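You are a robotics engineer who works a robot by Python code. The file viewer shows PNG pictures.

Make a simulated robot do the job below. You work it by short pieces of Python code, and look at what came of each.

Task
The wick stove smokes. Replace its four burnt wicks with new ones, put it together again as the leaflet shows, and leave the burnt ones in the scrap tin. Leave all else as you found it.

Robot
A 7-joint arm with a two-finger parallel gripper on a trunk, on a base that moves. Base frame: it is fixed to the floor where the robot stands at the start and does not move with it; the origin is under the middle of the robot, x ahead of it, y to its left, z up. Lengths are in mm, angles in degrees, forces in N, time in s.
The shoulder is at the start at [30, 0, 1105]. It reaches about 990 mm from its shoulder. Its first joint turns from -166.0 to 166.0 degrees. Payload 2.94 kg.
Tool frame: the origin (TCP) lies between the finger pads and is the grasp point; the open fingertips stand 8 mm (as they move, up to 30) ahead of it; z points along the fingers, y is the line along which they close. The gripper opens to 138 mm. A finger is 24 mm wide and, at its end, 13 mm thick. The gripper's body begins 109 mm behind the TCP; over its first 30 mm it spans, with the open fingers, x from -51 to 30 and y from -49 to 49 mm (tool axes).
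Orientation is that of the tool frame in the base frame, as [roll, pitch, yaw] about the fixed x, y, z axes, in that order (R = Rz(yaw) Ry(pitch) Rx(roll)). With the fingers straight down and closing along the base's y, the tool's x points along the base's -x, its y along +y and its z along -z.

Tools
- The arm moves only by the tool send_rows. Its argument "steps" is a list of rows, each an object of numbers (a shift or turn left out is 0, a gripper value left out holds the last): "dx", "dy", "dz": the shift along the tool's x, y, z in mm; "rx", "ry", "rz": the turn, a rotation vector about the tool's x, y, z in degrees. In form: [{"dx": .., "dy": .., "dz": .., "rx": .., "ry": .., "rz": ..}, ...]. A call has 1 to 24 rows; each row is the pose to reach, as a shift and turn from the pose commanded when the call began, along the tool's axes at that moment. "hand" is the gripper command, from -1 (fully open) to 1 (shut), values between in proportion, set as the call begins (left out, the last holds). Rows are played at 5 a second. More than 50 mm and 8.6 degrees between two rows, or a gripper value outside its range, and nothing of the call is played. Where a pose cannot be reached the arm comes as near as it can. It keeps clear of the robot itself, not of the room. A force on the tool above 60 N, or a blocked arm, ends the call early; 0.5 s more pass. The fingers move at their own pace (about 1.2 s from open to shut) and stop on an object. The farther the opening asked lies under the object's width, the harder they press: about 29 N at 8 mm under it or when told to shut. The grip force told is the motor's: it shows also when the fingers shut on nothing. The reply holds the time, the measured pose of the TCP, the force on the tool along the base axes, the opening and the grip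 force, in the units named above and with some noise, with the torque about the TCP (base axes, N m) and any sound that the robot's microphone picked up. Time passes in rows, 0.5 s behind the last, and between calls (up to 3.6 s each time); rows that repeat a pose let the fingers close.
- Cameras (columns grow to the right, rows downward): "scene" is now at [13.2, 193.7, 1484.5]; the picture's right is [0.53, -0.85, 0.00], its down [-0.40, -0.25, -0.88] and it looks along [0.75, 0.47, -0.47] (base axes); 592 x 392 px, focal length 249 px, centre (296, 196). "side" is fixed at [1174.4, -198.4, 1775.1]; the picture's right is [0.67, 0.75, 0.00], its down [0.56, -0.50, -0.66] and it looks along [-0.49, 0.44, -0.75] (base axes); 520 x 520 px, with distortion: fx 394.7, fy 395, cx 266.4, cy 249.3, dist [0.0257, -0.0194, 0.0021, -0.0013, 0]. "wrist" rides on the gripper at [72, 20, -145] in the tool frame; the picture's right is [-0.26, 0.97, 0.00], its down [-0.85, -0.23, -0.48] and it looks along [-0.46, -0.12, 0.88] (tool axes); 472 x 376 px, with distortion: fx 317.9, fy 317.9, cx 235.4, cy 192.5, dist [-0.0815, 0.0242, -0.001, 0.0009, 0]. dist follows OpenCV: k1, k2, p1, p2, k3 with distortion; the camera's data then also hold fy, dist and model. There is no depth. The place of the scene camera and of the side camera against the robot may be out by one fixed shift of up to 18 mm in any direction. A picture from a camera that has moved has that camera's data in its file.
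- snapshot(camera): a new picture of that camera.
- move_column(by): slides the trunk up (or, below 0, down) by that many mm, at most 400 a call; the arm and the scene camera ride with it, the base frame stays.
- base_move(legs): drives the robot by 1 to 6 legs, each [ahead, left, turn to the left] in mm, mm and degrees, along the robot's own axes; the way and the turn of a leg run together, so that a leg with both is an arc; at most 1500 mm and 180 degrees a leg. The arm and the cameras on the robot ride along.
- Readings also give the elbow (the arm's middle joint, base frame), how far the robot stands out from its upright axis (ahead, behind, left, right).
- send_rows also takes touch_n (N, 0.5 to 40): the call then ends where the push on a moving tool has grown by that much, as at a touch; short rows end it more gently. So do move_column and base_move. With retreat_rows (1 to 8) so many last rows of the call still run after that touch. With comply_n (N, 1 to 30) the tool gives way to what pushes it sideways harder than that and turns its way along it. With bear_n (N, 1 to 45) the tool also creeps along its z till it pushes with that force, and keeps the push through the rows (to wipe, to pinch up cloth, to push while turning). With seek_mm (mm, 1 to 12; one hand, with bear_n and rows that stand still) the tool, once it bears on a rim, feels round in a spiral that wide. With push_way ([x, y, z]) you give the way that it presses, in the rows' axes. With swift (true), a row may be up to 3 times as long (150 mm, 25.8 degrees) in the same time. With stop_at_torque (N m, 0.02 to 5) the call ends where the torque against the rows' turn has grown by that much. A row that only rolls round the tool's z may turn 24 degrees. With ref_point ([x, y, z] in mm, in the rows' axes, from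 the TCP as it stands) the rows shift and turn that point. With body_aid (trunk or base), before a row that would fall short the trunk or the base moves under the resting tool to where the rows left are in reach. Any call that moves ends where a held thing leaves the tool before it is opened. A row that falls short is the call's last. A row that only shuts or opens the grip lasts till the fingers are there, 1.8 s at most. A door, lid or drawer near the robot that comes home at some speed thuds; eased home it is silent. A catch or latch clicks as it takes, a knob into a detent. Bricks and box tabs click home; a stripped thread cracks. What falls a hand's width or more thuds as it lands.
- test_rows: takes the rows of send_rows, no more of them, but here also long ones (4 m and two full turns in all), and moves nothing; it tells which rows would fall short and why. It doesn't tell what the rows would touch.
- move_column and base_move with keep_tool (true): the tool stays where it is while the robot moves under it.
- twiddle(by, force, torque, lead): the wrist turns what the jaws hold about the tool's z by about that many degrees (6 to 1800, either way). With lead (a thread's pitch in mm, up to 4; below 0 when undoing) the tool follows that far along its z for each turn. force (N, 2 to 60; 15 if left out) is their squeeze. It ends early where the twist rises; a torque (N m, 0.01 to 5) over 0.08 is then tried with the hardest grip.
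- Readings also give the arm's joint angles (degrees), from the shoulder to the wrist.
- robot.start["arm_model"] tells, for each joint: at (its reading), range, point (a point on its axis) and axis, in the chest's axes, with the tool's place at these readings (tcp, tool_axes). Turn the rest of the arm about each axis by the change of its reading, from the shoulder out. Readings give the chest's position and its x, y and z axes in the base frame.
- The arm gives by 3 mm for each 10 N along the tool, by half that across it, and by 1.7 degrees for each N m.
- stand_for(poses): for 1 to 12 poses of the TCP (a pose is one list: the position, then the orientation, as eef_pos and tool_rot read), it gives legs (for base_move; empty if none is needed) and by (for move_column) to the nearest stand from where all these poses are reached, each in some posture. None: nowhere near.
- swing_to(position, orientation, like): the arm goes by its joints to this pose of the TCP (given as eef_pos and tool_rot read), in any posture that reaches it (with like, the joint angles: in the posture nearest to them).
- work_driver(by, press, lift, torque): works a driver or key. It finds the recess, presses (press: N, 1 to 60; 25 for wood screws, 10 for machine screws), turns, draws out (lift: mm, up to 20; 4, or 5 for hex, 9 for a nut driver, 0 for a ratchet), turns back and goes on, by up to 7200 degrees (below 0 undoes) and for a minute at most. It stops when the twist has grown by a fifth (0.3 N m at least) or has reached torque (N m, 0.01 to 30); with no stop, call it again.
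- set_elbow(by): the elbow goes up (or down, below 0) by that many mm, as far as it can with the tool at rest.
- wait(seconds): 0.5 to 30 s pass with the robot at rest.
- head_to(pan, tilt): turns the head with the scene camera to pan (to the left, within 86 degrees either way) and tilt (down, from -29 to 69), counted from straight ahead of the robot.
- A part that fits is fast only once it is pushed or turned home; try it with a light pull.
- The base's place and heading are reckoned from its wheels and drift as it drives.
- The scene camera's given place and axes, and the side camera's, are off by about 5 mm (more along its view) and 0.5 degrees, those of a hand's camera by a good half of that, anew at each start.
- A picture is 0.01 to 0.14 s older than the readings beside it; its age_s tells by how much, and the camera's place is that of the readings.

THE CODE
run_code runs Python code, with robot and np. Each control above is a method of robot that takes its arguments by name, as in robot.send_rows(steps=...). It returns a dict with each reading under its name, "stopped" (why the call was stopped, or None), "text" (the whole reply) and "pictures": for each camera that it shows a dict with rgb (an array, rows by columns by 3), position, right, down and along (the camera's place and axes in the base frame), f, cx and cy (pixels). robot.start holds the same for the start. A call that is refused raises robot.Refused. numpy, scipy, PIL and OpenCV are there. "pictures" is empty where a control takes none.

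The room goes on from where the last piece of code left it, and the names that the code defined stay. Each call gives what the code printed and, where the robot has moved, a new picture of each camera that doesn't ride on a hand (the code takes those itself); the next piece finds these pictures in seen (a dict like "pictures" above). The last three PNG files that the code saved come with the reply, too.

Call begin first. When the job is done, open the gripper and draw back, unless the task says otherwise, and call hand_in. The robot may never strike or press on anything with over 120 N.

Request:
begin()

```text
The code runs in /workdir/runs/start0.
time_s: 0.0
eef_pos: [426.9, -192.6, 1041.8]
tool_rot: [180.0, 0.0, 179.9]
wrist_force: [-1.0, 0.4, 0.4]
ft_torque: [-0.01, 0.01, 0.02]
grip_width: 138.1
finger_force: 0.0
joint angles: [12.9, 13.8, -15.0, 104.4, 4.0, 62.2, -29.3]
elbow: [143.1, -36.0, 1447.8]
trunk travel left (down, up): [-325.0, 128.0]
robot x, y, heading: [1.2, -2.1, 0.3]
stands out: [479.0, 283.0, 292.0, 285.0]
chest position: [-0.0, 0.1, 1105.2]
chest axes: [[1.0, 0.0, 0.0], [0.0, 1.0, 0.0], [0.0, 0.0, 1.0]]
head pan, tilt: [32.2, 28.1]
at 0 s; pictures: scene, side
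```

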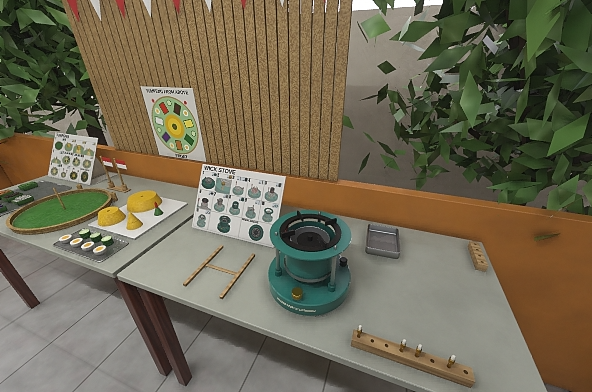

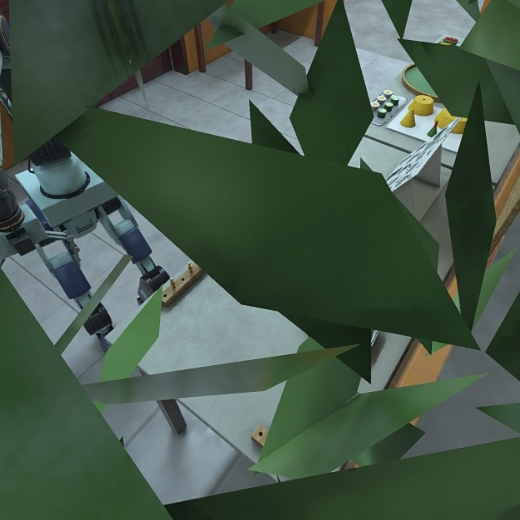

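```python
import json
from PIL import Image
s=robot.start
for k,v in s.items():
    if k!='pictures': print(k, v)
for c,p in s['pictures'].items():
    print(c,{k:(v if k!='rgb' else v.shape) for k,v in p.items()})
im=Image.fromarray(s['pictures']['scene']['rgb'])
im.crop((170,140,500,392)).resize((1320,1008),Image.LANCZOS).save('a.png')
r=robot.snapshot(camera='wrist')
print(r.keys())
p=r['pictures']['wrist']
print({k:(v if k!='rgb' else v.shape) for k,v in p.items()})
Image.fromarray(p['rgb']).save('w.png')
```

```text
stopped None
text time_s: 0.0
eef_pos: [426.9, -192.6, 1041.8]
tool_rot: [180.0, 0.0, 179.9]
wrist_force: [-1.0, 0.4, 0.4]
ft_torque: [-0.01, 0.01, 0.02]
grip_width: 138.1
finger_force: 0.0
joint angles: [12.9, 13.8, -15.0, 104.4, 4.0, 62.2, -29.3]
elbow: [143.1, -36.0, 1447.8]
trunk travel left (down, up): [-325.0, 128.0]
robot x, y, heading: [1.2, -2.1, 0.3]
stands out: [479.0, 283.0, 292.0, 285.0]
chest position: [-0.0, 0.1, 1105.2]
chest axes: [[1.0, 0.0, 0.0], [0.0, 1.0, 0.0], [0.0, 0.0, 1.0]]
head pan, tilt: [32.2, 28.1]
time_s 0.0
eef_pos [426.9, -192.6, 1041.8]
tool_rot [180.0, 0.0, 179.9]
wrist_force [-1.0, 0.4, 0.4]
ft_torque [-0.01, 0.01, 0.02]
grip_width 138.1
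finger_force 0.0
joint angles [12.9, 13.8, -15.0, 104.4, 4.0, 62.2, -29.3]
elbow [143.1, -36.0, 1447.8]
trunk travel left (down, up) [-325.0, 128.0]
robot x, y, heading [1.2, -2.1, 0.3]
stands out [479.0, 283.0, 292.0, 285.0]
chest position [-0.0, 0.1, 1105.2]
chest axes [[1.0, 0.0, 0.0], [0.0, 1.0, 0.0], [0.0, 0.0, 1.0]]
head pan, tilt [32.2, 28.1]
arm_model {'at': [12.9, 13.83, -14.97, 104.43, 4.0, 62.25, -29.33], 'range': [[-164.0, 164.0], [-84.0, 118.0], [-147.0, 147.0], [2.0, 147.0], [-164.0, 164.0], [-115.0, 115.0], [-172.0, 172.0]], 'point': [[30.0, 0.0, -140.0], [30.0, 0.0, 0.0], [55.2, -5.8, 104.9], [143.2, -35.0, 341.7], [244.7, -89.2, 319.7], [428.3, -192.4, 208.9], [428.3, -192.4, 138.9]], 'axis': [[0.0, 0.0, -1.0], [0.2233, 0.9748, 0.0], [0.2331, -0.0534, 0.971], [0.4602, 0.8856, -0.0618], [0.7716, -0.4334, -0.4656], [0.4898, 0.8718, 0.0], [0.0, 0.0, -1.0]], 'slides': [False, False, False, False, False, False, False], 'tcp': [428.3, -192.4, -63.1], 'tool_axes': [[-1.0, 0.0, 0.0], [0.0, 1.0, 0.0], [0.0, 0.0, -1.0]]}
scene {'position': array([  13.2,  193.7, 1484.5]), 'right': array([ 0.533 , -0.8461,  0.    ]), 'down': array([-0.3986, -0.2511, -0.8821]), 'along': array([ 0.7463,  0.4702, -0.4711]), 'f': 248.7, 'cx': 296.0, 'cy': 196.0, 'age_s': 0.094, 'rgb': (392, 592, 3)}
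wrist {'position': array([ 357.3, -172.8, 1186.8]), 'right': array([ 2.619e-01,  9.651e-01, -6.000e-04]), 'down': array([ 0.8491, -0.2301,  0.4755]), 'along': array([ 0.4588, -0.125 , -0.8797]), 'f': 317.9, 'cx': 235.4, 'cy': 192.5, 'fy': 317.9, 'dist': array([-0.0815,  0.0242, -0.001 ,  0.0009,  0.    ]), 'model': 'radial', 'age_s': 0.122, 'rgb': (376, 472, 3)}
side {'position': array([1174.4, -198.4, 1775.1]), 'right': array([0.6665, 0.7455, 0.    ]), 'down': array([ 0.5625, -0.5028, -0.6564]), 'along': array([-0.4893,  0.4374, -0.7545]), 'f': 394.7, 'cx': 266.4, 'cy': 249.3, 'fy': 395.0, 'dist': array([ 0.0257, -0.0194,  0.0021, -0.0013,  0.    ]), 'model': 'radial', 'age_s': 0.092, 'rgb': (520, 520, 3)}
dict_keys(['stopped', 'text', 'taken', 'pictures'])
{'position': array([ 357.3, -172.8, 1186.8]), 'right': array([ 2.619e-01,  9.651e-01, -6.000e-04]), 'down': array([ 0.8491, -0.2301,  0.4755]), 'along': array([ 0.4588, -0.125 , -0.8797]), 'f': 317.9, 'cx': 235.4, 'cy': 192.5, 'fy': 317.9, 'dist': array([-0.0815,  0.0242, -0.001 ,  0.0009,  0.    ]), 'model': 'radial', 'age_s': 0.122, 'rgb': (376, 472, 3)}
at 0 s; pictures: a.png, w.png
```

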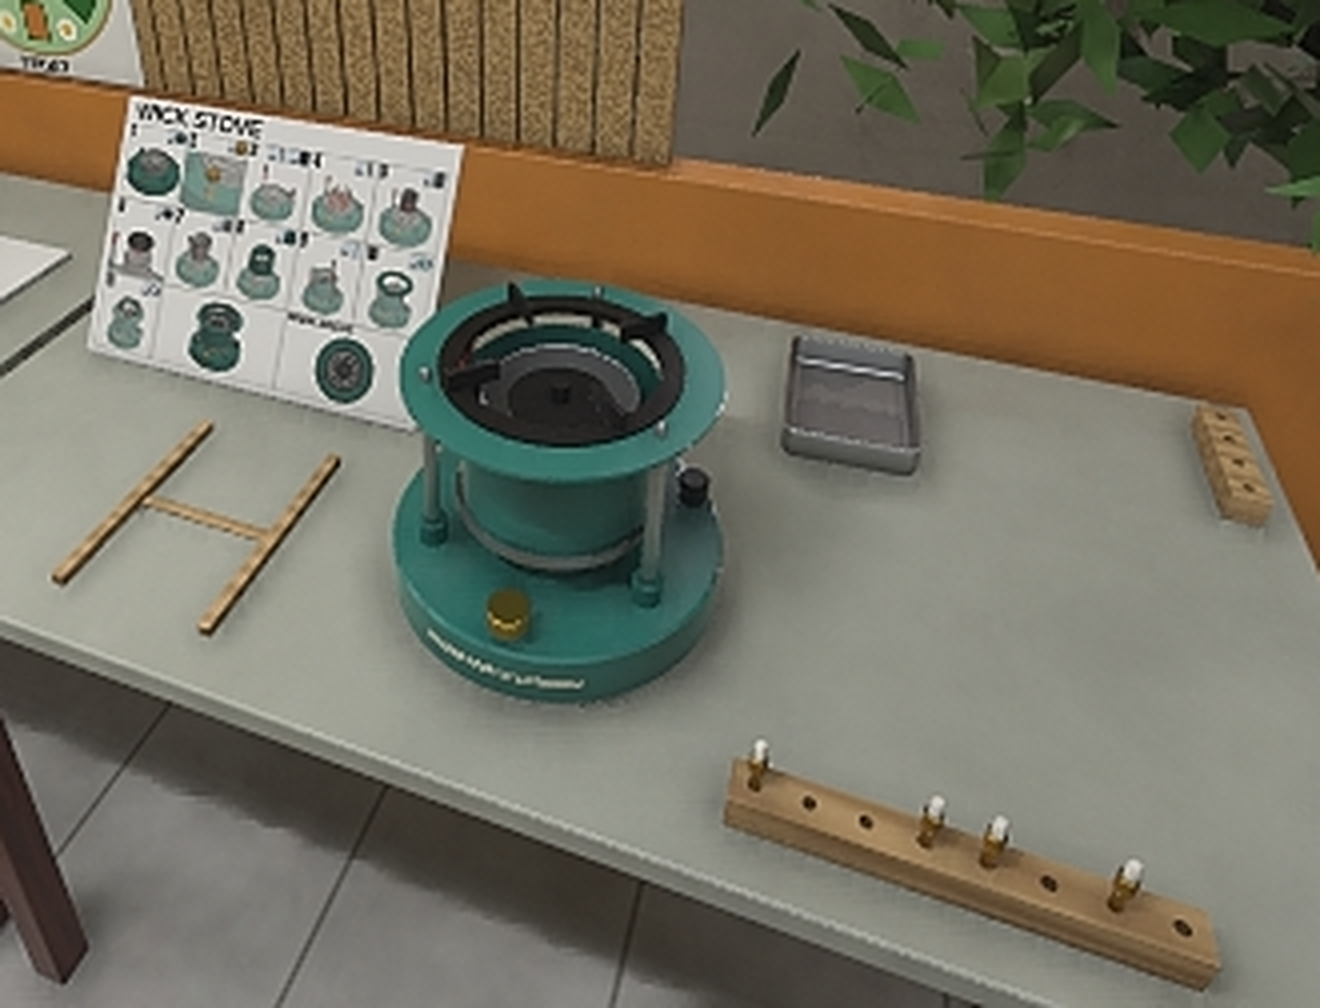

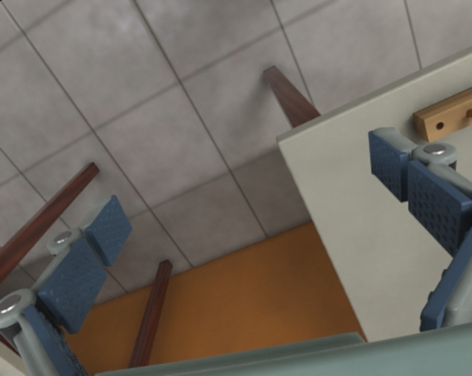

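```python
import cv2, time
from scipy.spatial.transform import Rotation as Rot
np.set_printoptions(precision=1,suppress=True)
def Rm(rpy): return Rot.from_euler('xyz',rpy,degrees=True).as_matrix()
def rpy(R): return Rot.from_matrix(R).as_euler('xyz',degrees=True)
def Kd(p):
    K=np.array([[p['f'],0,p['cx']],[0,p.get('fy',p['f']),p['cy']],[0,0,1.]])
    return K,np.array(p.get('dist',np.zeros(5)),float)
def ray(p,u,v):
    K,d=Kd(p)
    x,y=cv2.undistortPoints(np.array([[[u,v]]],float),K,d)[0,0]
    r=x*np.array(p['right'])+y*np.array(p['down'])+np.array(p['along'])
    return np.array(p['position'],float),r/np.linalg.norm(r)
def onz(p,u,v,z):
    o,d=ray(p,u,v); return o+d*(z-o[2])/d[2]
def proj(p,X):
    X=np.atleast_2d(np.array(X,float))-p['position']
    C=np.stack([X@p['right'],X@p['down'],X@p['along']],1)
    K,d=Kd(p)
    return cv2.projectPoints(C,np.zeros(3),np.zeros(3),K,d)[0][:,0]
def tri(*obs):
    A=np.zeros((3,3));b=np.zeros(3);rs=[]
    for p,u,v in obs:
        o,d=ray(p,u,v);M=np.eye(3)-np.outer(d,d);A+=M;b+=M@o;rs.append((o,M))
    X=np.linalg.solve(A,b)
    return X,np.array([np.linalg.norm(M@(X-o)) for o,M in rs])
S0=s['pictures']['scene'];W0=p
X,e=tri((S0,465.7,372),(W0,440,125));print(X,e)
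zt=X[2]-22
for n,(u,v) in dict(stove_front=(312,316),leafL=(192,227),leafR=(274,248),tin=(382,250),rackL=(352,346),rackR=(472,386),H=(220,272),blk=(478,265),cornerfar=(482,242),cornerL=(115,277)).items():
    print(n,onz(S0,u,v,zt))
print(onz(W0,279,138,zt),onz(W0,362,335,zt),onz(W0,471,46,zt))
```

```text
[510.6  25.9 835.8] [5.9 5.9]
stove_front [453.2 414.1 813.8]
leafL [ 560.  1108.7  813.8]
leafR [643.3 697.6 813.8]
tin [867.6 318.3 813.8]
rackL [431.7 279.4 813.8]
rackR [492.9   6.  813.8]
H [431.2 784.1 813.8]
blk [974.3 -11.2 813.8]
cornerfar [1146.   -27.3  813.8]
cornerL [ 215.3 1081.8  813.8]
[ 492.6 -154.4  813.8] [898.1 -80.3 813.8] [442.   75.  813.8]
at 0 s; pictures: none, as the robot has not moved
```

```python
def show(r,keys=('time_s','eef_pos','tool_rot','wrist_force','ft_torque','grip_width','finger_force','stopped')):
    print({k:r.get(k) for k in keys})
def snap(c='wrist'):
    return robot.snapshot(camera=c)['pictures'][c]
def save(p,name,scale=2,box=None):
    im=Image.fromarray(p['rgb'])
    if box: im=im.crop(box)
    im.resize((int(im.width*scale),int(im.height*scale)),Image.LANCZOS).save(name)
r=robot.head_to(pan=80,tilt=55);print(r['text']);save(snap('scene'),'a.png',1.5)
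r=robot.head_to(pan=0,tilt=60);save(snap('scene'),'b.png',1.5)
r=robot.head_to(pan=-40,tilt=40);save(snap('scene'),'c.png',1.5)
r=robot.head_to(pan=25,tilt=45)
```

```text
time_s: 1.6
eef_pos: [426.9, -192.6, 1041.8]
tool_rot: [180.0, 0.0, 179.9]
wrist_force: [0.1, 0.2, 0.0]
ft_torque: [0.01, 0.04, 0.02]
grip_width: 138.1
finger_force: 0.1
joint angles: [12.9, 13.8, -15.0, 104.4, 4.0, 62.2, -29.3]
elbow: [143.1, -36.0, 1447.8]
trunk travel left (down, up): [-325.0, 128.0]
robot x, y, heading: [1.2, -2.1, 0.3]
stands out: [479.0, 283.0, 283.0, 285.0]
chest position: [-0.0, 0.1, 1105.2]
chest axes: [[1.0, 0.0, 0.0], [0.0, 1.0, 0.0], [0.0, 0.0, 1.0]]
head pan, tilt: [80.0, 55.0]
at 7 s; pictures: scene, side, a.png, b.png, c.png
```

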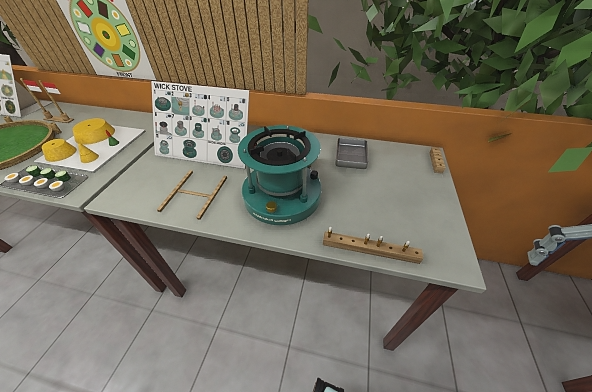

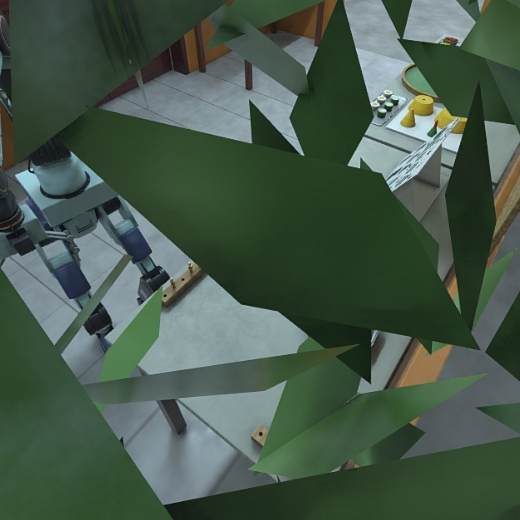

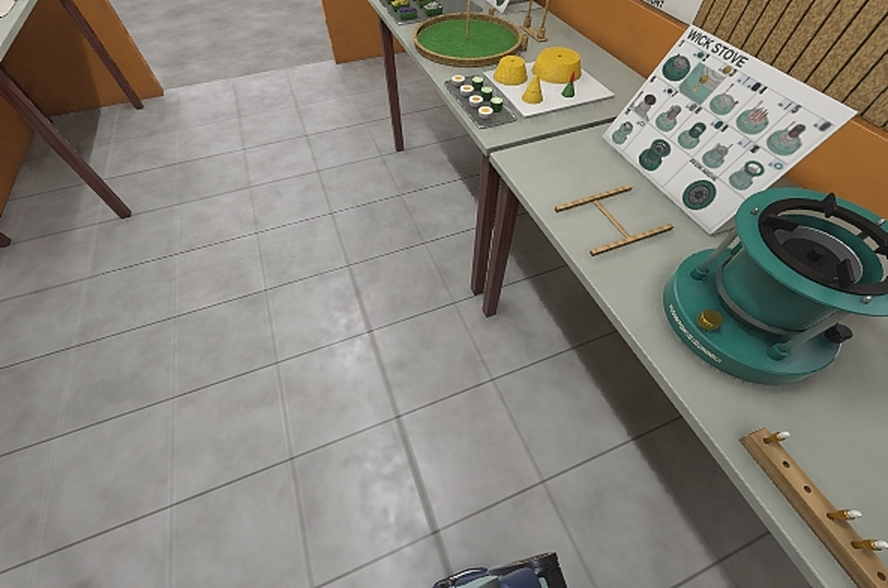

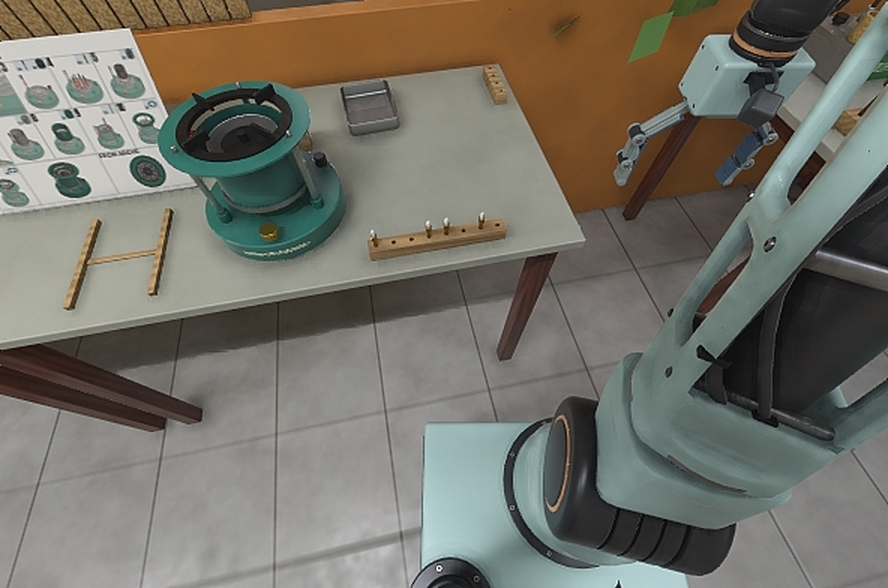

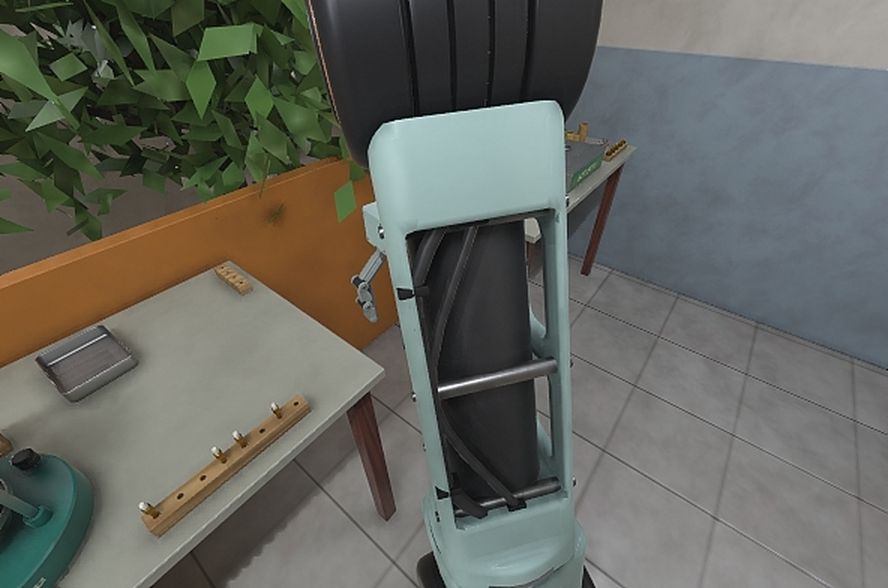

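```python
LAST=[r]
def upd(r):
    if 'eef_pos' in r: LAST[0]=r
    return r
def pose():
    r=LAST[0]; return np.array(r['eef_pos'],float),Rm(r['tool_rot'])
def brief(r,tag=''):
    print(tag,'t',r.get('time_s'),'p',r.get('eef_pos'),'rot',r.get('tool_rot'),'F',r.get('wrist_force'),'T',r.get('ft_torque'),'w',r.get('grip_width'),'gf',r.get('finger_force'),'stop',r.get('stopped'))
    std=('time_s','eef_pos','tool_rot','wrist_force','ft_torque','grip_width','finger_force','joint angles','elbow','trunk travel','robot x','stands out','chest','head pan')
    for l in r['text'].split('\n'):
        if not l.startswith(std): print('   >',l)
def mkrows(way,step=40,astep=7,hold=0,start=None):
    p0,R0=pose() if start is None else start
    rows=[];pa,Ra=p0,R0
    for pb,Rb in way:
        pb=np.array(pb,float)
        if Rb is None: Rb=Ra
        rv=Rot.from_matrix(Ra.T@Rb).as_rotvec()
        n=int(max(1,np.ceil(np.linalg.norm(pb-pa)/step),np.ceil(np.degrees(np.linalg.norm(rv))/astep)))
        for i in range(1,n+1):
            pp=pa+(pb-pa)*i/n;RR=Ra@Rot.from_rotvec(rv*i/n).as_matrix()
            d=R0.T@(pp-p0);w=np.degrees(Rot.from_matrix(R0.T@RR).as_rotvec())
            rows.append(dict(dx=float(d[0]),dy=float(d[1]),dz=float(d[2]),rx=float(w[0]),ry=float(w[1]),rz=float(w[2])))
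        pa,Ra=pb,Rb
    rows+= [dict(rows[-1]) for _ in range(hold)]
    return rows
def go(p,R=None,step=40,astep=7,hold=1,quiet=False,**kw):
    p=np.array(p,float)
    p0,R0=pose()
    if R is None: R=R0
    rows=mkrows([(p,R)],step,astep,hold)
    while len(rows)>24:
        r=upd(robot.send_rows(steps=rows[:20],**kw))
        if r['stopped']: brief(r,'go!');return r
        rows=mkrows([(p,R)],step,astep,hold)
    r=upd(robot.send_rows(steps=rows,**kw))
    if not quiet or r['stopped']: brief(r,'go')
    return r
def test(p,R):
    p0,R0=pose();d=R0.T@(np.array(p,float)-p0);w=np.degrees(Rot.from_matrix(R0.T@R).as_rotvec())
    r=robot.test_rows(steps=[dict(dx=float(d[0]),dy=float(d[1]),dz=float(d[2]),rx=float(w[0]),ry=float(w[1]),rz=float(w[2]))])
    print(r['text']);return r
def Rdown(yaw=0):  # yaw 0: camera on the robot's side, closing along base y
    return Rm([180,0,180+yaw])
r=upd(robot.move_column(by=100));brief(r)
go([400,-100,1230],Rdown(0))
n=np.array([.976,.219]);t=np.array([-.219,.976])
tgt=60*n+330*t;print(tgt)
r=upd(robot.base_move(legs=[[float(tgt[0]),float(tgt[1]),0],[0,0,12.6]]));print(r['text'])
r=upd(robot.head_to(pan=0,tilt=42))
```

```text
t 8.5 p [428.9, -192.9, 1141.1] rot [180.0, 0.0, 179.9] F [-0.3, 0.4, 0.5] T [0.01, -0.03, 0.0] w 138.1 gf 0.1 stop None
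go t 9.9 p [399.2, -99.4, 1231.3] rot [-179.9, 0.0, 179.9] F [-0.1, -0.6, 0.2] T [0.01, 0.03, 0.03] w 138.1 gf 0.0 stop None
   > joints allow a turn about the tool's z of: [180.0, -150.0]
[-13.7 335.2]
time_s: 14.3
eef_pos: [399.3, 319.4, 1230.8]
tool_rot: [179.9, 0.1, -167.5]
wrist_force: [-0.3, 0.7, -0.3]
ft_torque: [0.02, 0.01, -0.02]
grip_width: 138.1
finger_force: 0.0
joint angles: [5.0, 0.3, -10.2, 105.3, 0.0, 74.4, -15.2]
elbow: [54.7, 335.7, 1564.2]
trunk travel left (down, up): [-425.0, 29.0]
robot x, y, heading: [-13.3, 333.4, 12.3]
stands out: [450.0, 283.0, 283.0, 283.0]
chest position: [-12.0, 330.5, 1204.2]
chest axes: [[0.9761, 0.2172, 0.0], [-0.2172, 0.9761, 0.0001], [0.0, -0.0001, 1.0]]
head pan, tilt: [24.9, 45.1]
at 16 s; pictures: scene, side
```

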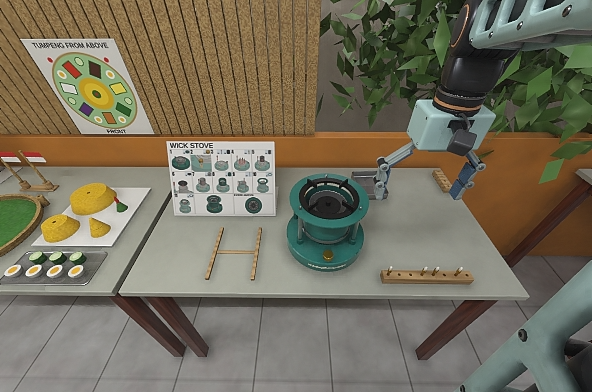

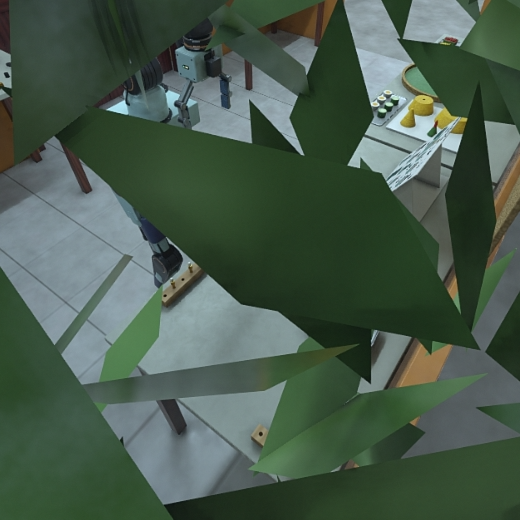

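```python
S1=seen['scene']
for nme,a,b in [('TL',(202.5,164),(167,141.5)),('TR',(285.5,176.5),(273.5,141.5)),('BL',(192,227),(174,215.5)),('cap',(297.5,292),(328,253)),('knob',(343.5,260.5),(360,221)),('spreader',(310.3,237.3),(328.5,204)),('H1',(184.7,284),(207,278)),('H2',(221.5,297),(253,279)),('rackhole',(465.7,372),(469,276))]:
    print(nme,*tri((S0,*a),(S1,*b)))
save(S1,'a.png',4,(150,130,500,310))
```

```text
TL [ 699.2 1136.6 1073.4] [0.2 0.2]
TR [ 799.6  741.  1066.1] [0.2 0.2]
BL [ 564.  1117.6  806.5] [1.5 1.5]
cap [462.5 469.9 877.2] [2.9 2.9]
knob [575.  380.2 946.5] [7.4 7.4]
spreader [ 568.5  491.2 1000. ] [1.5 1.5]
H1 [327.3 843.7 814.8] [0.4 0.4]
H2 [356.6 695.8 814.9] [0.4 0.4]
rackhole [494.7  28.4 849.8] [1.4 1.4]
at 16 s; pictures: a.png
```

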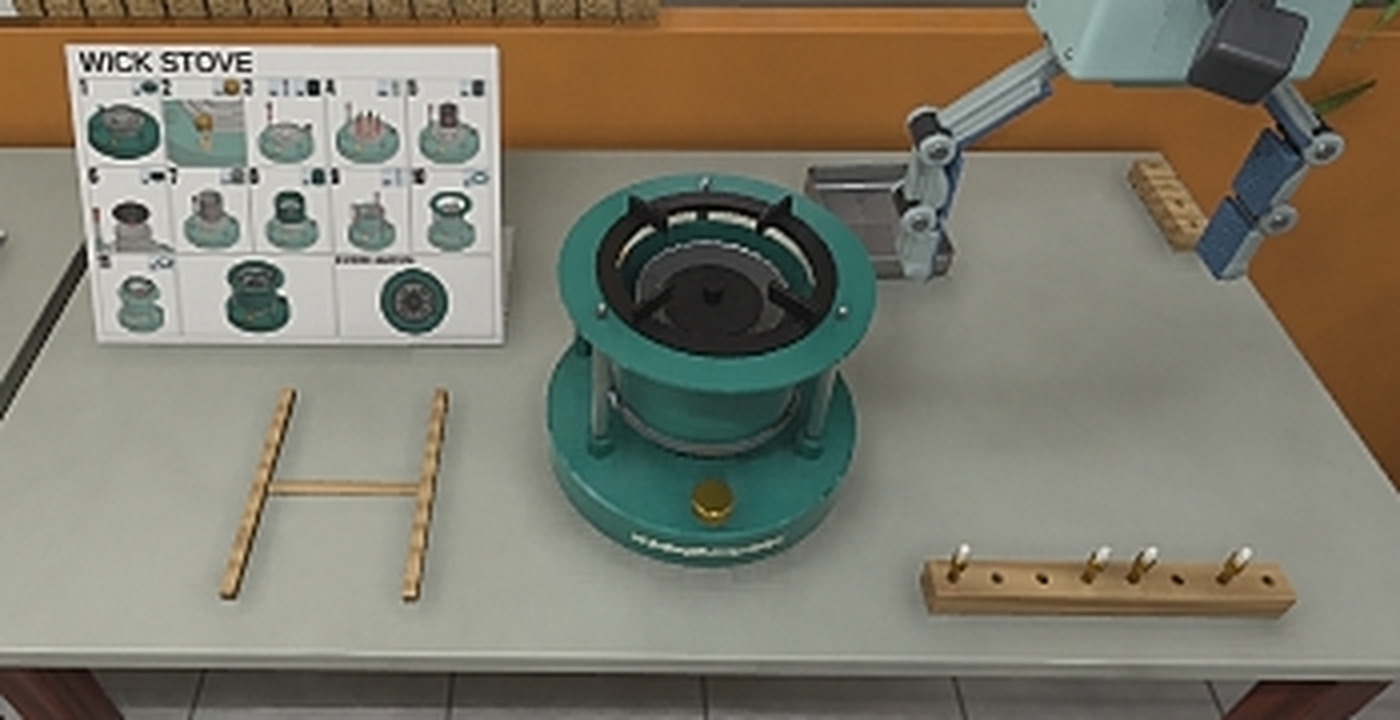

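```python
R0=Rm(s['tool_rot'])
CAMR=R0.T@np.stack([W0['right'],W0['down'],W0['along']],1); CAMP=np.array([72,20,-145.])
U,_,Vt=np.linalg.svd(CAMR);CAMR=U@Vt
print(np.round(CAMR,3).tolist())
def tool_for_cam(cpos,Rt): return np.array(cpos)-Rt@CAMP
def look(target,dist,Rt):
    a=Rt@CAMR[:,2]; return np.array(target)-a*dist-Rt@CAMP
Lc=np.array([680,929,937.]);Lu=np.array([.45,.063,.89]);Lr=np.array([.245,-.97,0]);Ln=np.cross(Lr,Lu);Ln/=np.linalg.norm(Ln);Lu=np.cross(Ln,Lr);Lu/=np.linalg.norm(Lu);Lr=np.cross(Lu,Ln)
RL=np.stack([-Lr,Lu,-Ln],1)@CAMR.T
print(rpy(RL),RL[:,2],np.linalg.det(RL))
pL=look(Lc,340,RL);print(pL)
go([400,600,1230],Rdown(12.6))
test(pL,RL)
```

```text
[[-0.26, -0.849, -0.459], [0.966, -0.229, -0.124], [0.001, -0.476, 0.88]]
[-169.8   33.4 -147.7] [ 0.6  0.1 -0.8] 1.0000000000000007
[ 525.8  889.5 1014.2]
go t 17.7 p [401.0, 600.2, 1228.1] rot [-180.0, 0.1, -167.6] F [-0.1, -0.6, 0.6] T [0.01, -0.03, 0.0] w 138.1 gf 0.0 stop None
   > joints allow a turn about the tool's z of: [150.0, -200.0]
every row is in reach
at 18 s; pictures: scene, side
```

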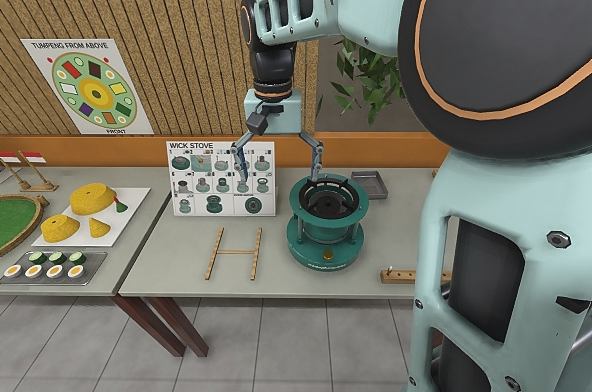

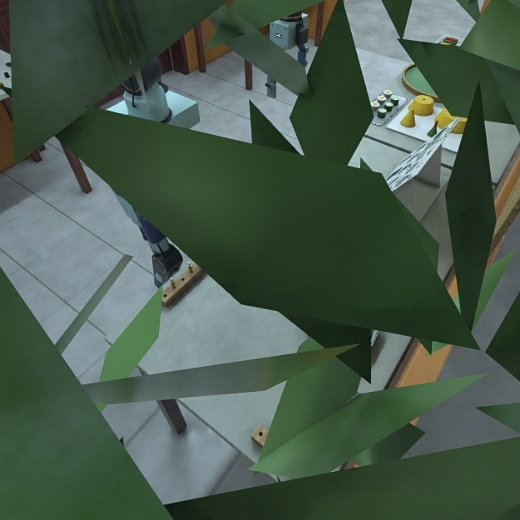

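```python
go([450,860,1180],RL)
r=go(pL,RL,hold=2);print(r['joint angles'],r['elbow'])
P=snap();LW=[P]
def saver(p,name,scale=2,box=None):
    im=Image.fromarray(p['rgb'])
    if box: im=im.crop(box)
    im.rotate(180).resize((int(im.width*scale),int(im.height*scale)),Image.LANCZOS).save(name)
saver(P,'a.png',3)
```

```text
go t 19.8 p [446.6, 858.7, 1181.0] rot [-169.9, 33.2, -147.6] F [0.2, 0.7, 0.5] T [0.01, -0.01, -0.01] w 138.1 gf 0.1 stop None
   > joints allow a turn about the tool's z of: [180.0, -230.0]
go t 21.4 p [526.3, 891.7, 1015.8] rot [-169.9, 33.3, -147.7] F [-0.5, -0.3, 0.0] T [0.01, -0.02, 0.0] w 138.1 gf 0.1 stop None
   > mean force: [0.84, 0.16, -0.54]
   > joints allow a turn about the tool's z of: [170.0, -230.0]
[-41.8, 53.9, 1.5, 66.9, -39.1, 38.3, 52.5] [196.9, 591.6, 1388.0]
at 21 s; pictures: scene, side, a.png
```

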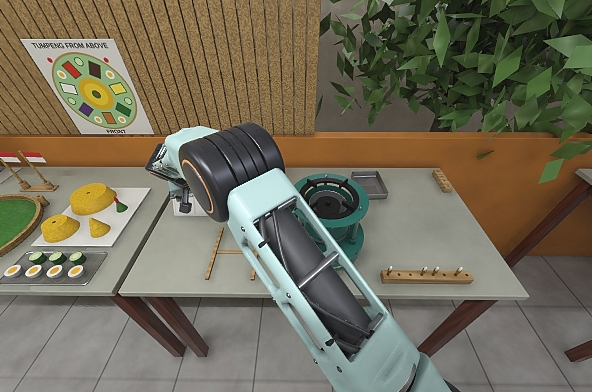

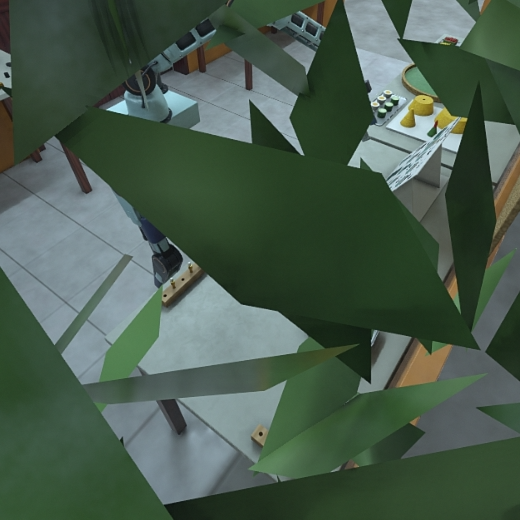

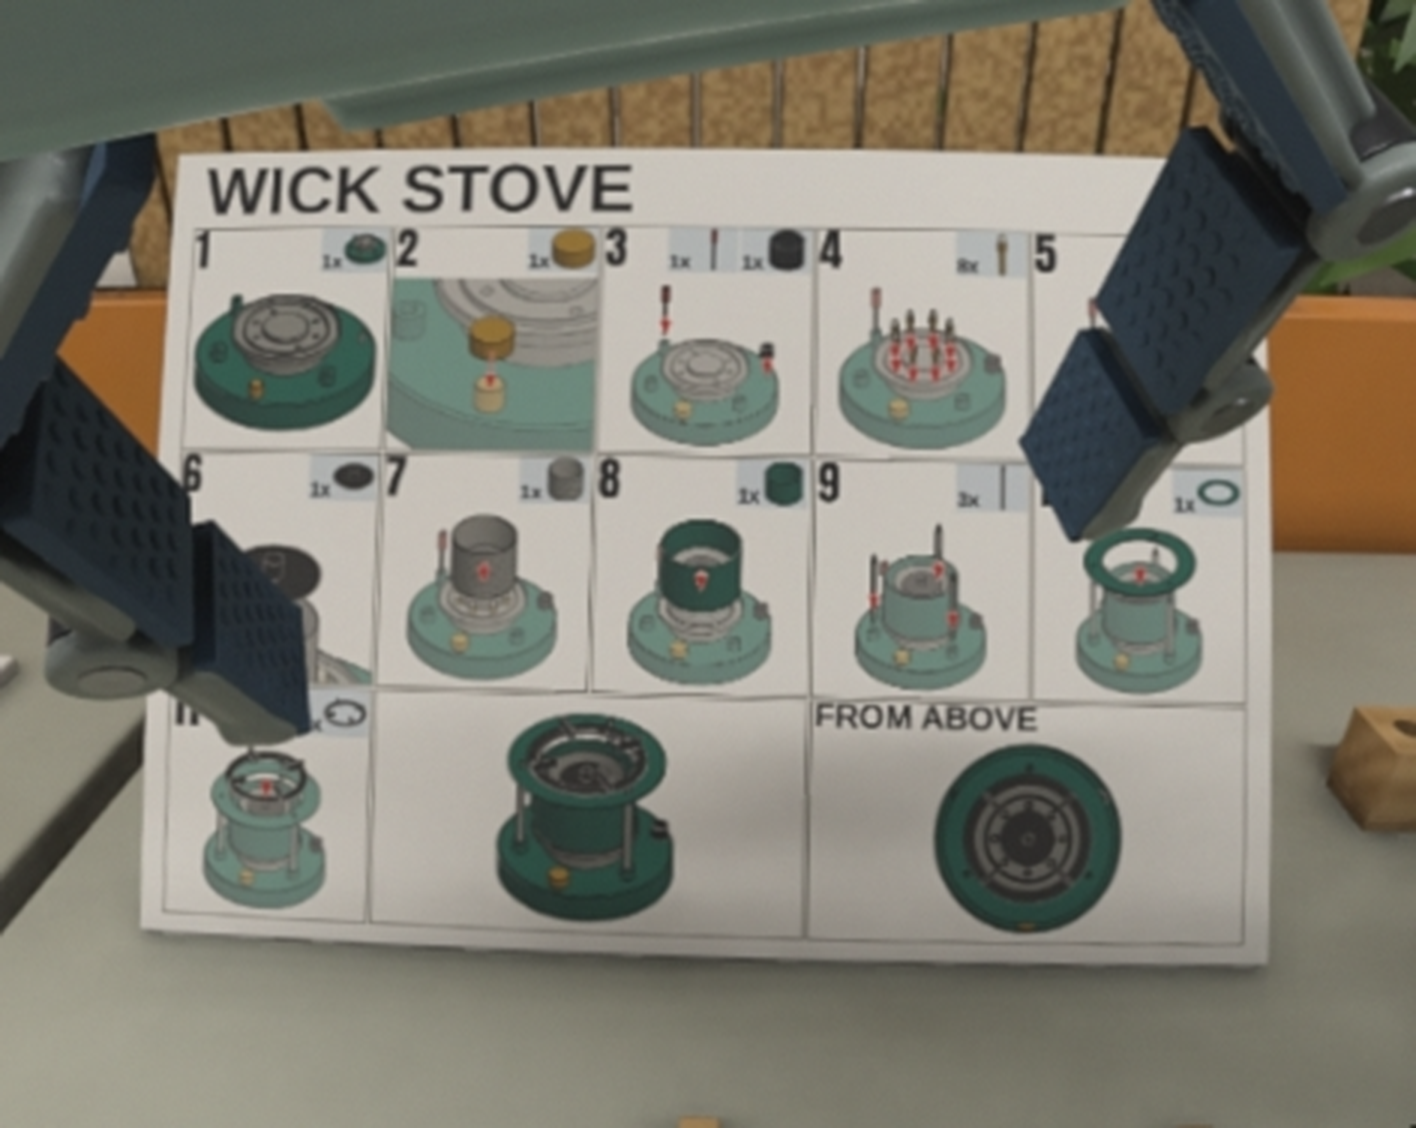

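```python
for i,(a,b) in enumerate([(-90,30),(90,30),(110,-30)]):
    go(look(Lc+a*Lr+b*Lu,245,RL),RL,hold=3,quiet=True)
    P=snap();LW.append(P);saver(P,'abc'[i]+'.png',3.3,(60,20,420,320))
brief(LAST[0])
```

```text
t 25.4 p [620.5, 801.8, 946.4] rot [-169.8, 33.3, -147.6] F [-0.3, 0.1, 0.2] T [-0.01, -0.02, 0.0] w 138.1 gf 0.1 stop None
   > mean force: [0.27, 0.37, -0.19]
   > joints allow a turn about the tool's z of: [190.0, -230.0]
at 25 s; pictures: scene, side, a.png, b.png, c.png
```

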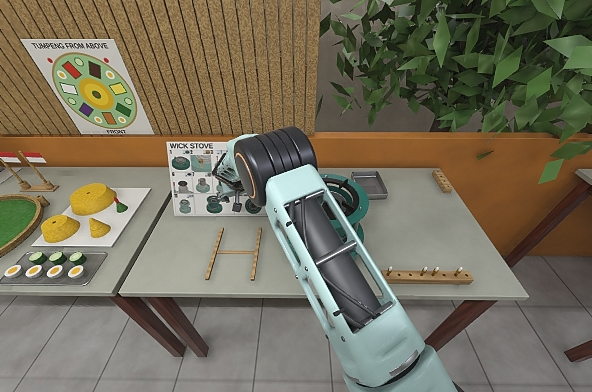

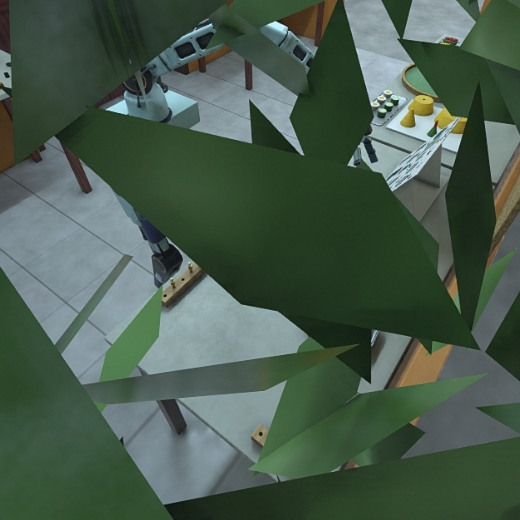

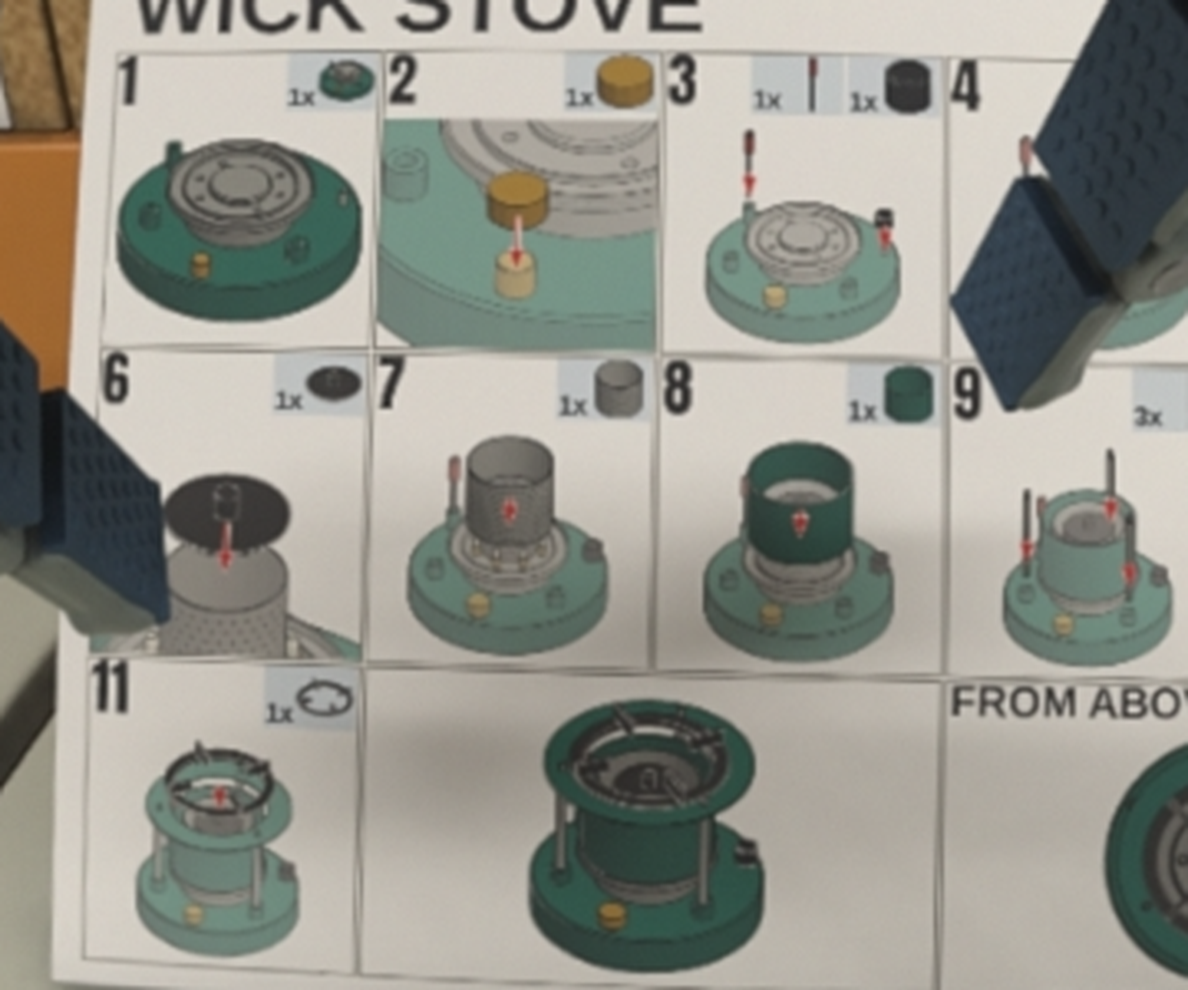

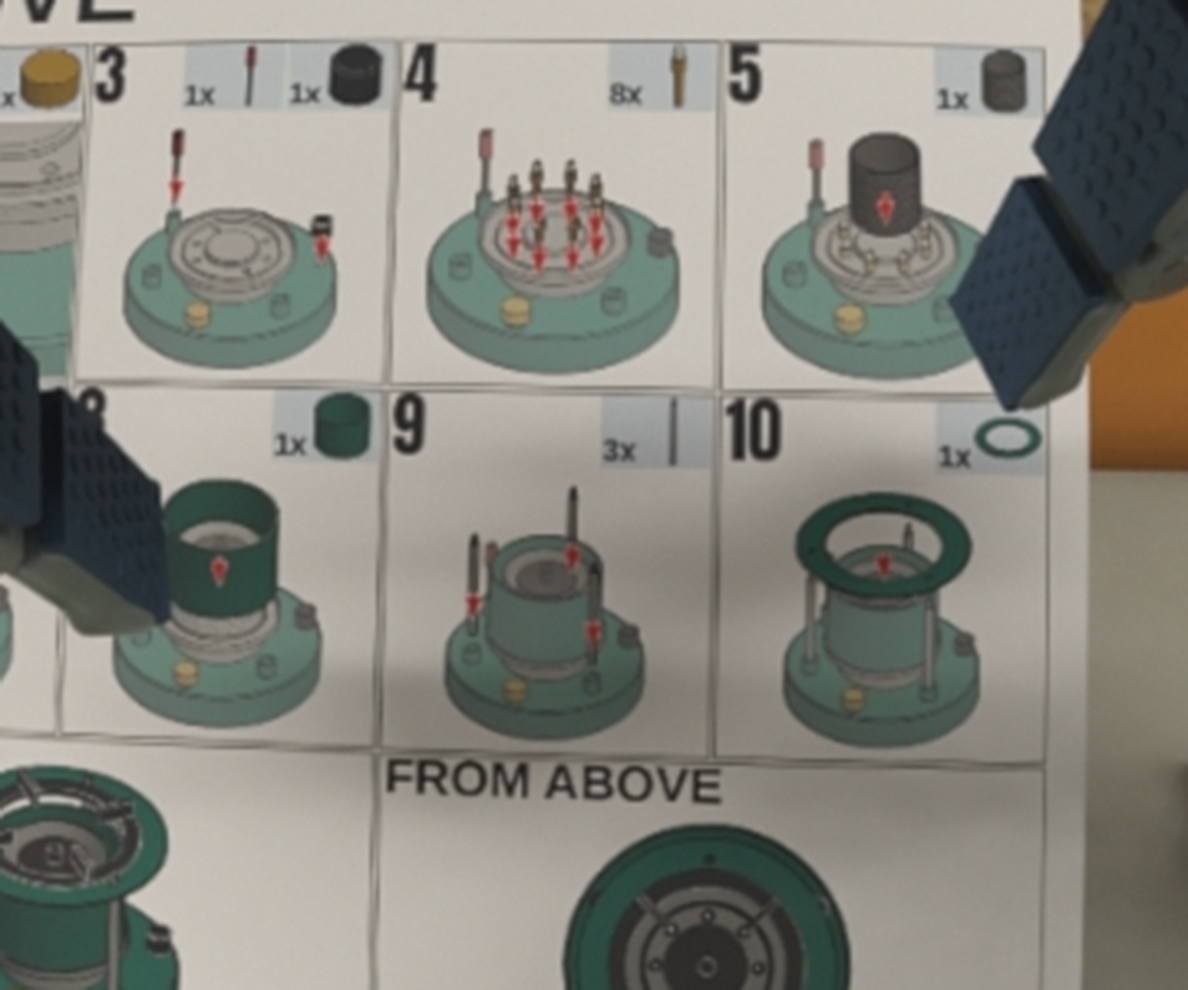

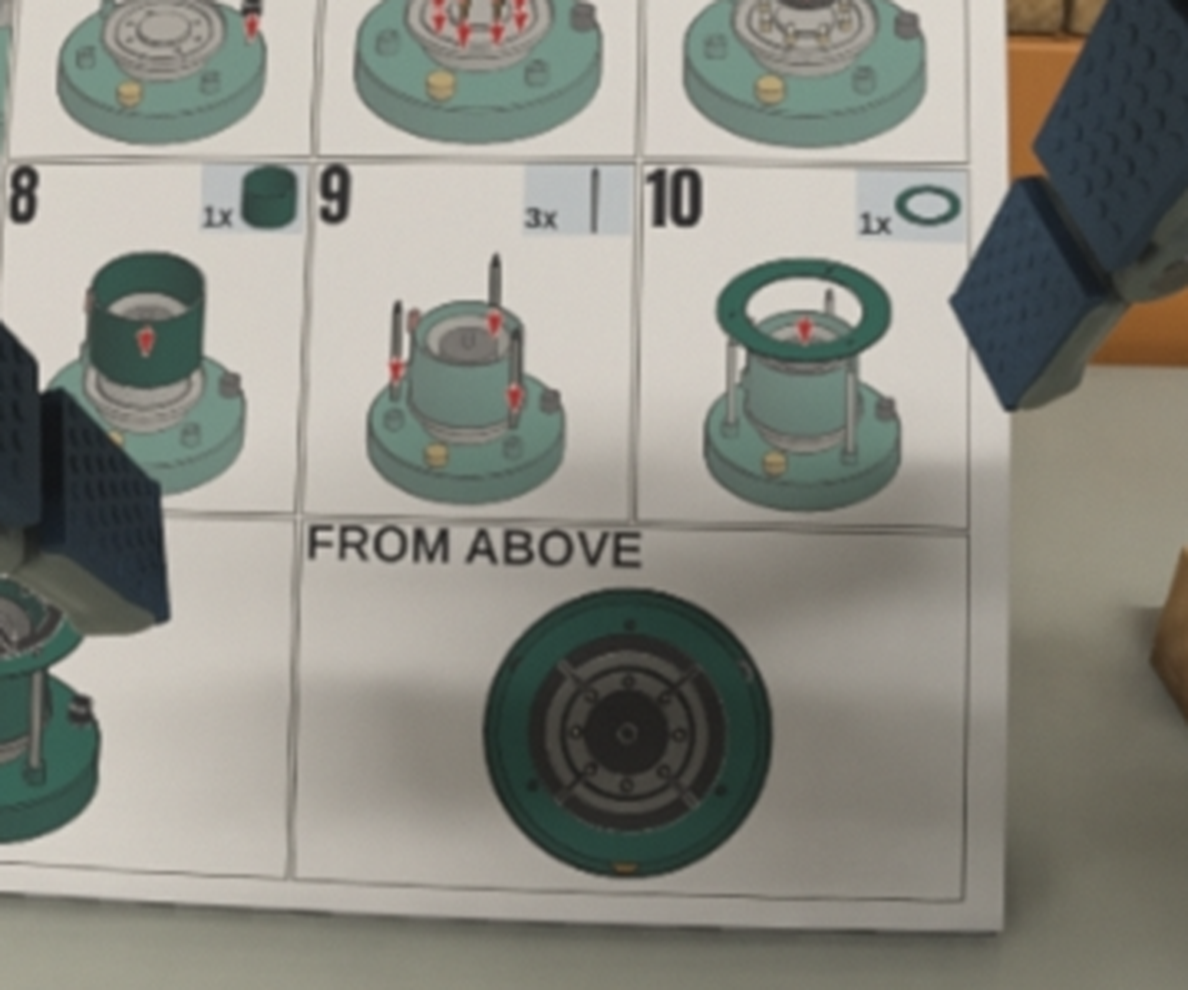

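```python
go(look(Lc+40*Lr+30*Lu,380,RL),RL,quiet=True)
go([480,750,1200],RL,quiet=True)
def Rcamdown(yaw):  # camera looks straight down; picture up = direction (yaw+180)
    c,s_=np.cos(np.radians(yaw)),np.sin(np.radians(yaw))
    dn=np.array([c,s_,0]);al=np.array([0,0,-1.]);rt=np.cross(dn,al)
    return np.stack([rt,dn,al],1)@CAMR.T
SC=np.array([565,490,1030.])
Rv=Rcamdown(12.6);print(rpy(Rv),Rv[:,2])
pv=look(SC,300,Rv);print(pv)
test(pv,Rv)
r=go(pv,Rv,hold=3);print(r['joint angles'],r['elbow'])
V=[snap()];saver(V[0],'a.png',3)
```

```text
[ 172.   -27.3 -150.4] [-0.5 -0.1 -0.9]
[ 562.   488.8 1166.9]
would fall short: row 1 (row 1: joint 6 at its end (1 is at the shoulder); short by 21.0 mm and 5.0 degrees; no clear posture reaches the last pose from here; it does with the base 100.0 mm ahead and 0.0 to the left; it does with the tool turned by [26.0, -10.0, -12.0] degrees about the base axes; with body_aid the robot looks for a place from which the rows are in reach)
go t 31.2 p [554.5, 507.9, 1169.6] rot [173.6, -22.0, -150.9] F [0.3, -0.2, 0.1] T [0.01, -0.03, 0.02] w 138.1 gf 0.1 stop None
   > out of reach, approached as far as the arm can: row 10 (row 10: joint 6 at its end (1 is at the shoulder); short by 21.0 mm and 5.0 degrees)
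   > joints allow a turn about the tool's z of: [190.0, -170.0]
[-2.2, 56.6, 6.8, 31.8, -3.2, 114.5, -9.0] [325.7, 423.2, 1375.8]
at 31 s; pictures: scene, side, a.png
```

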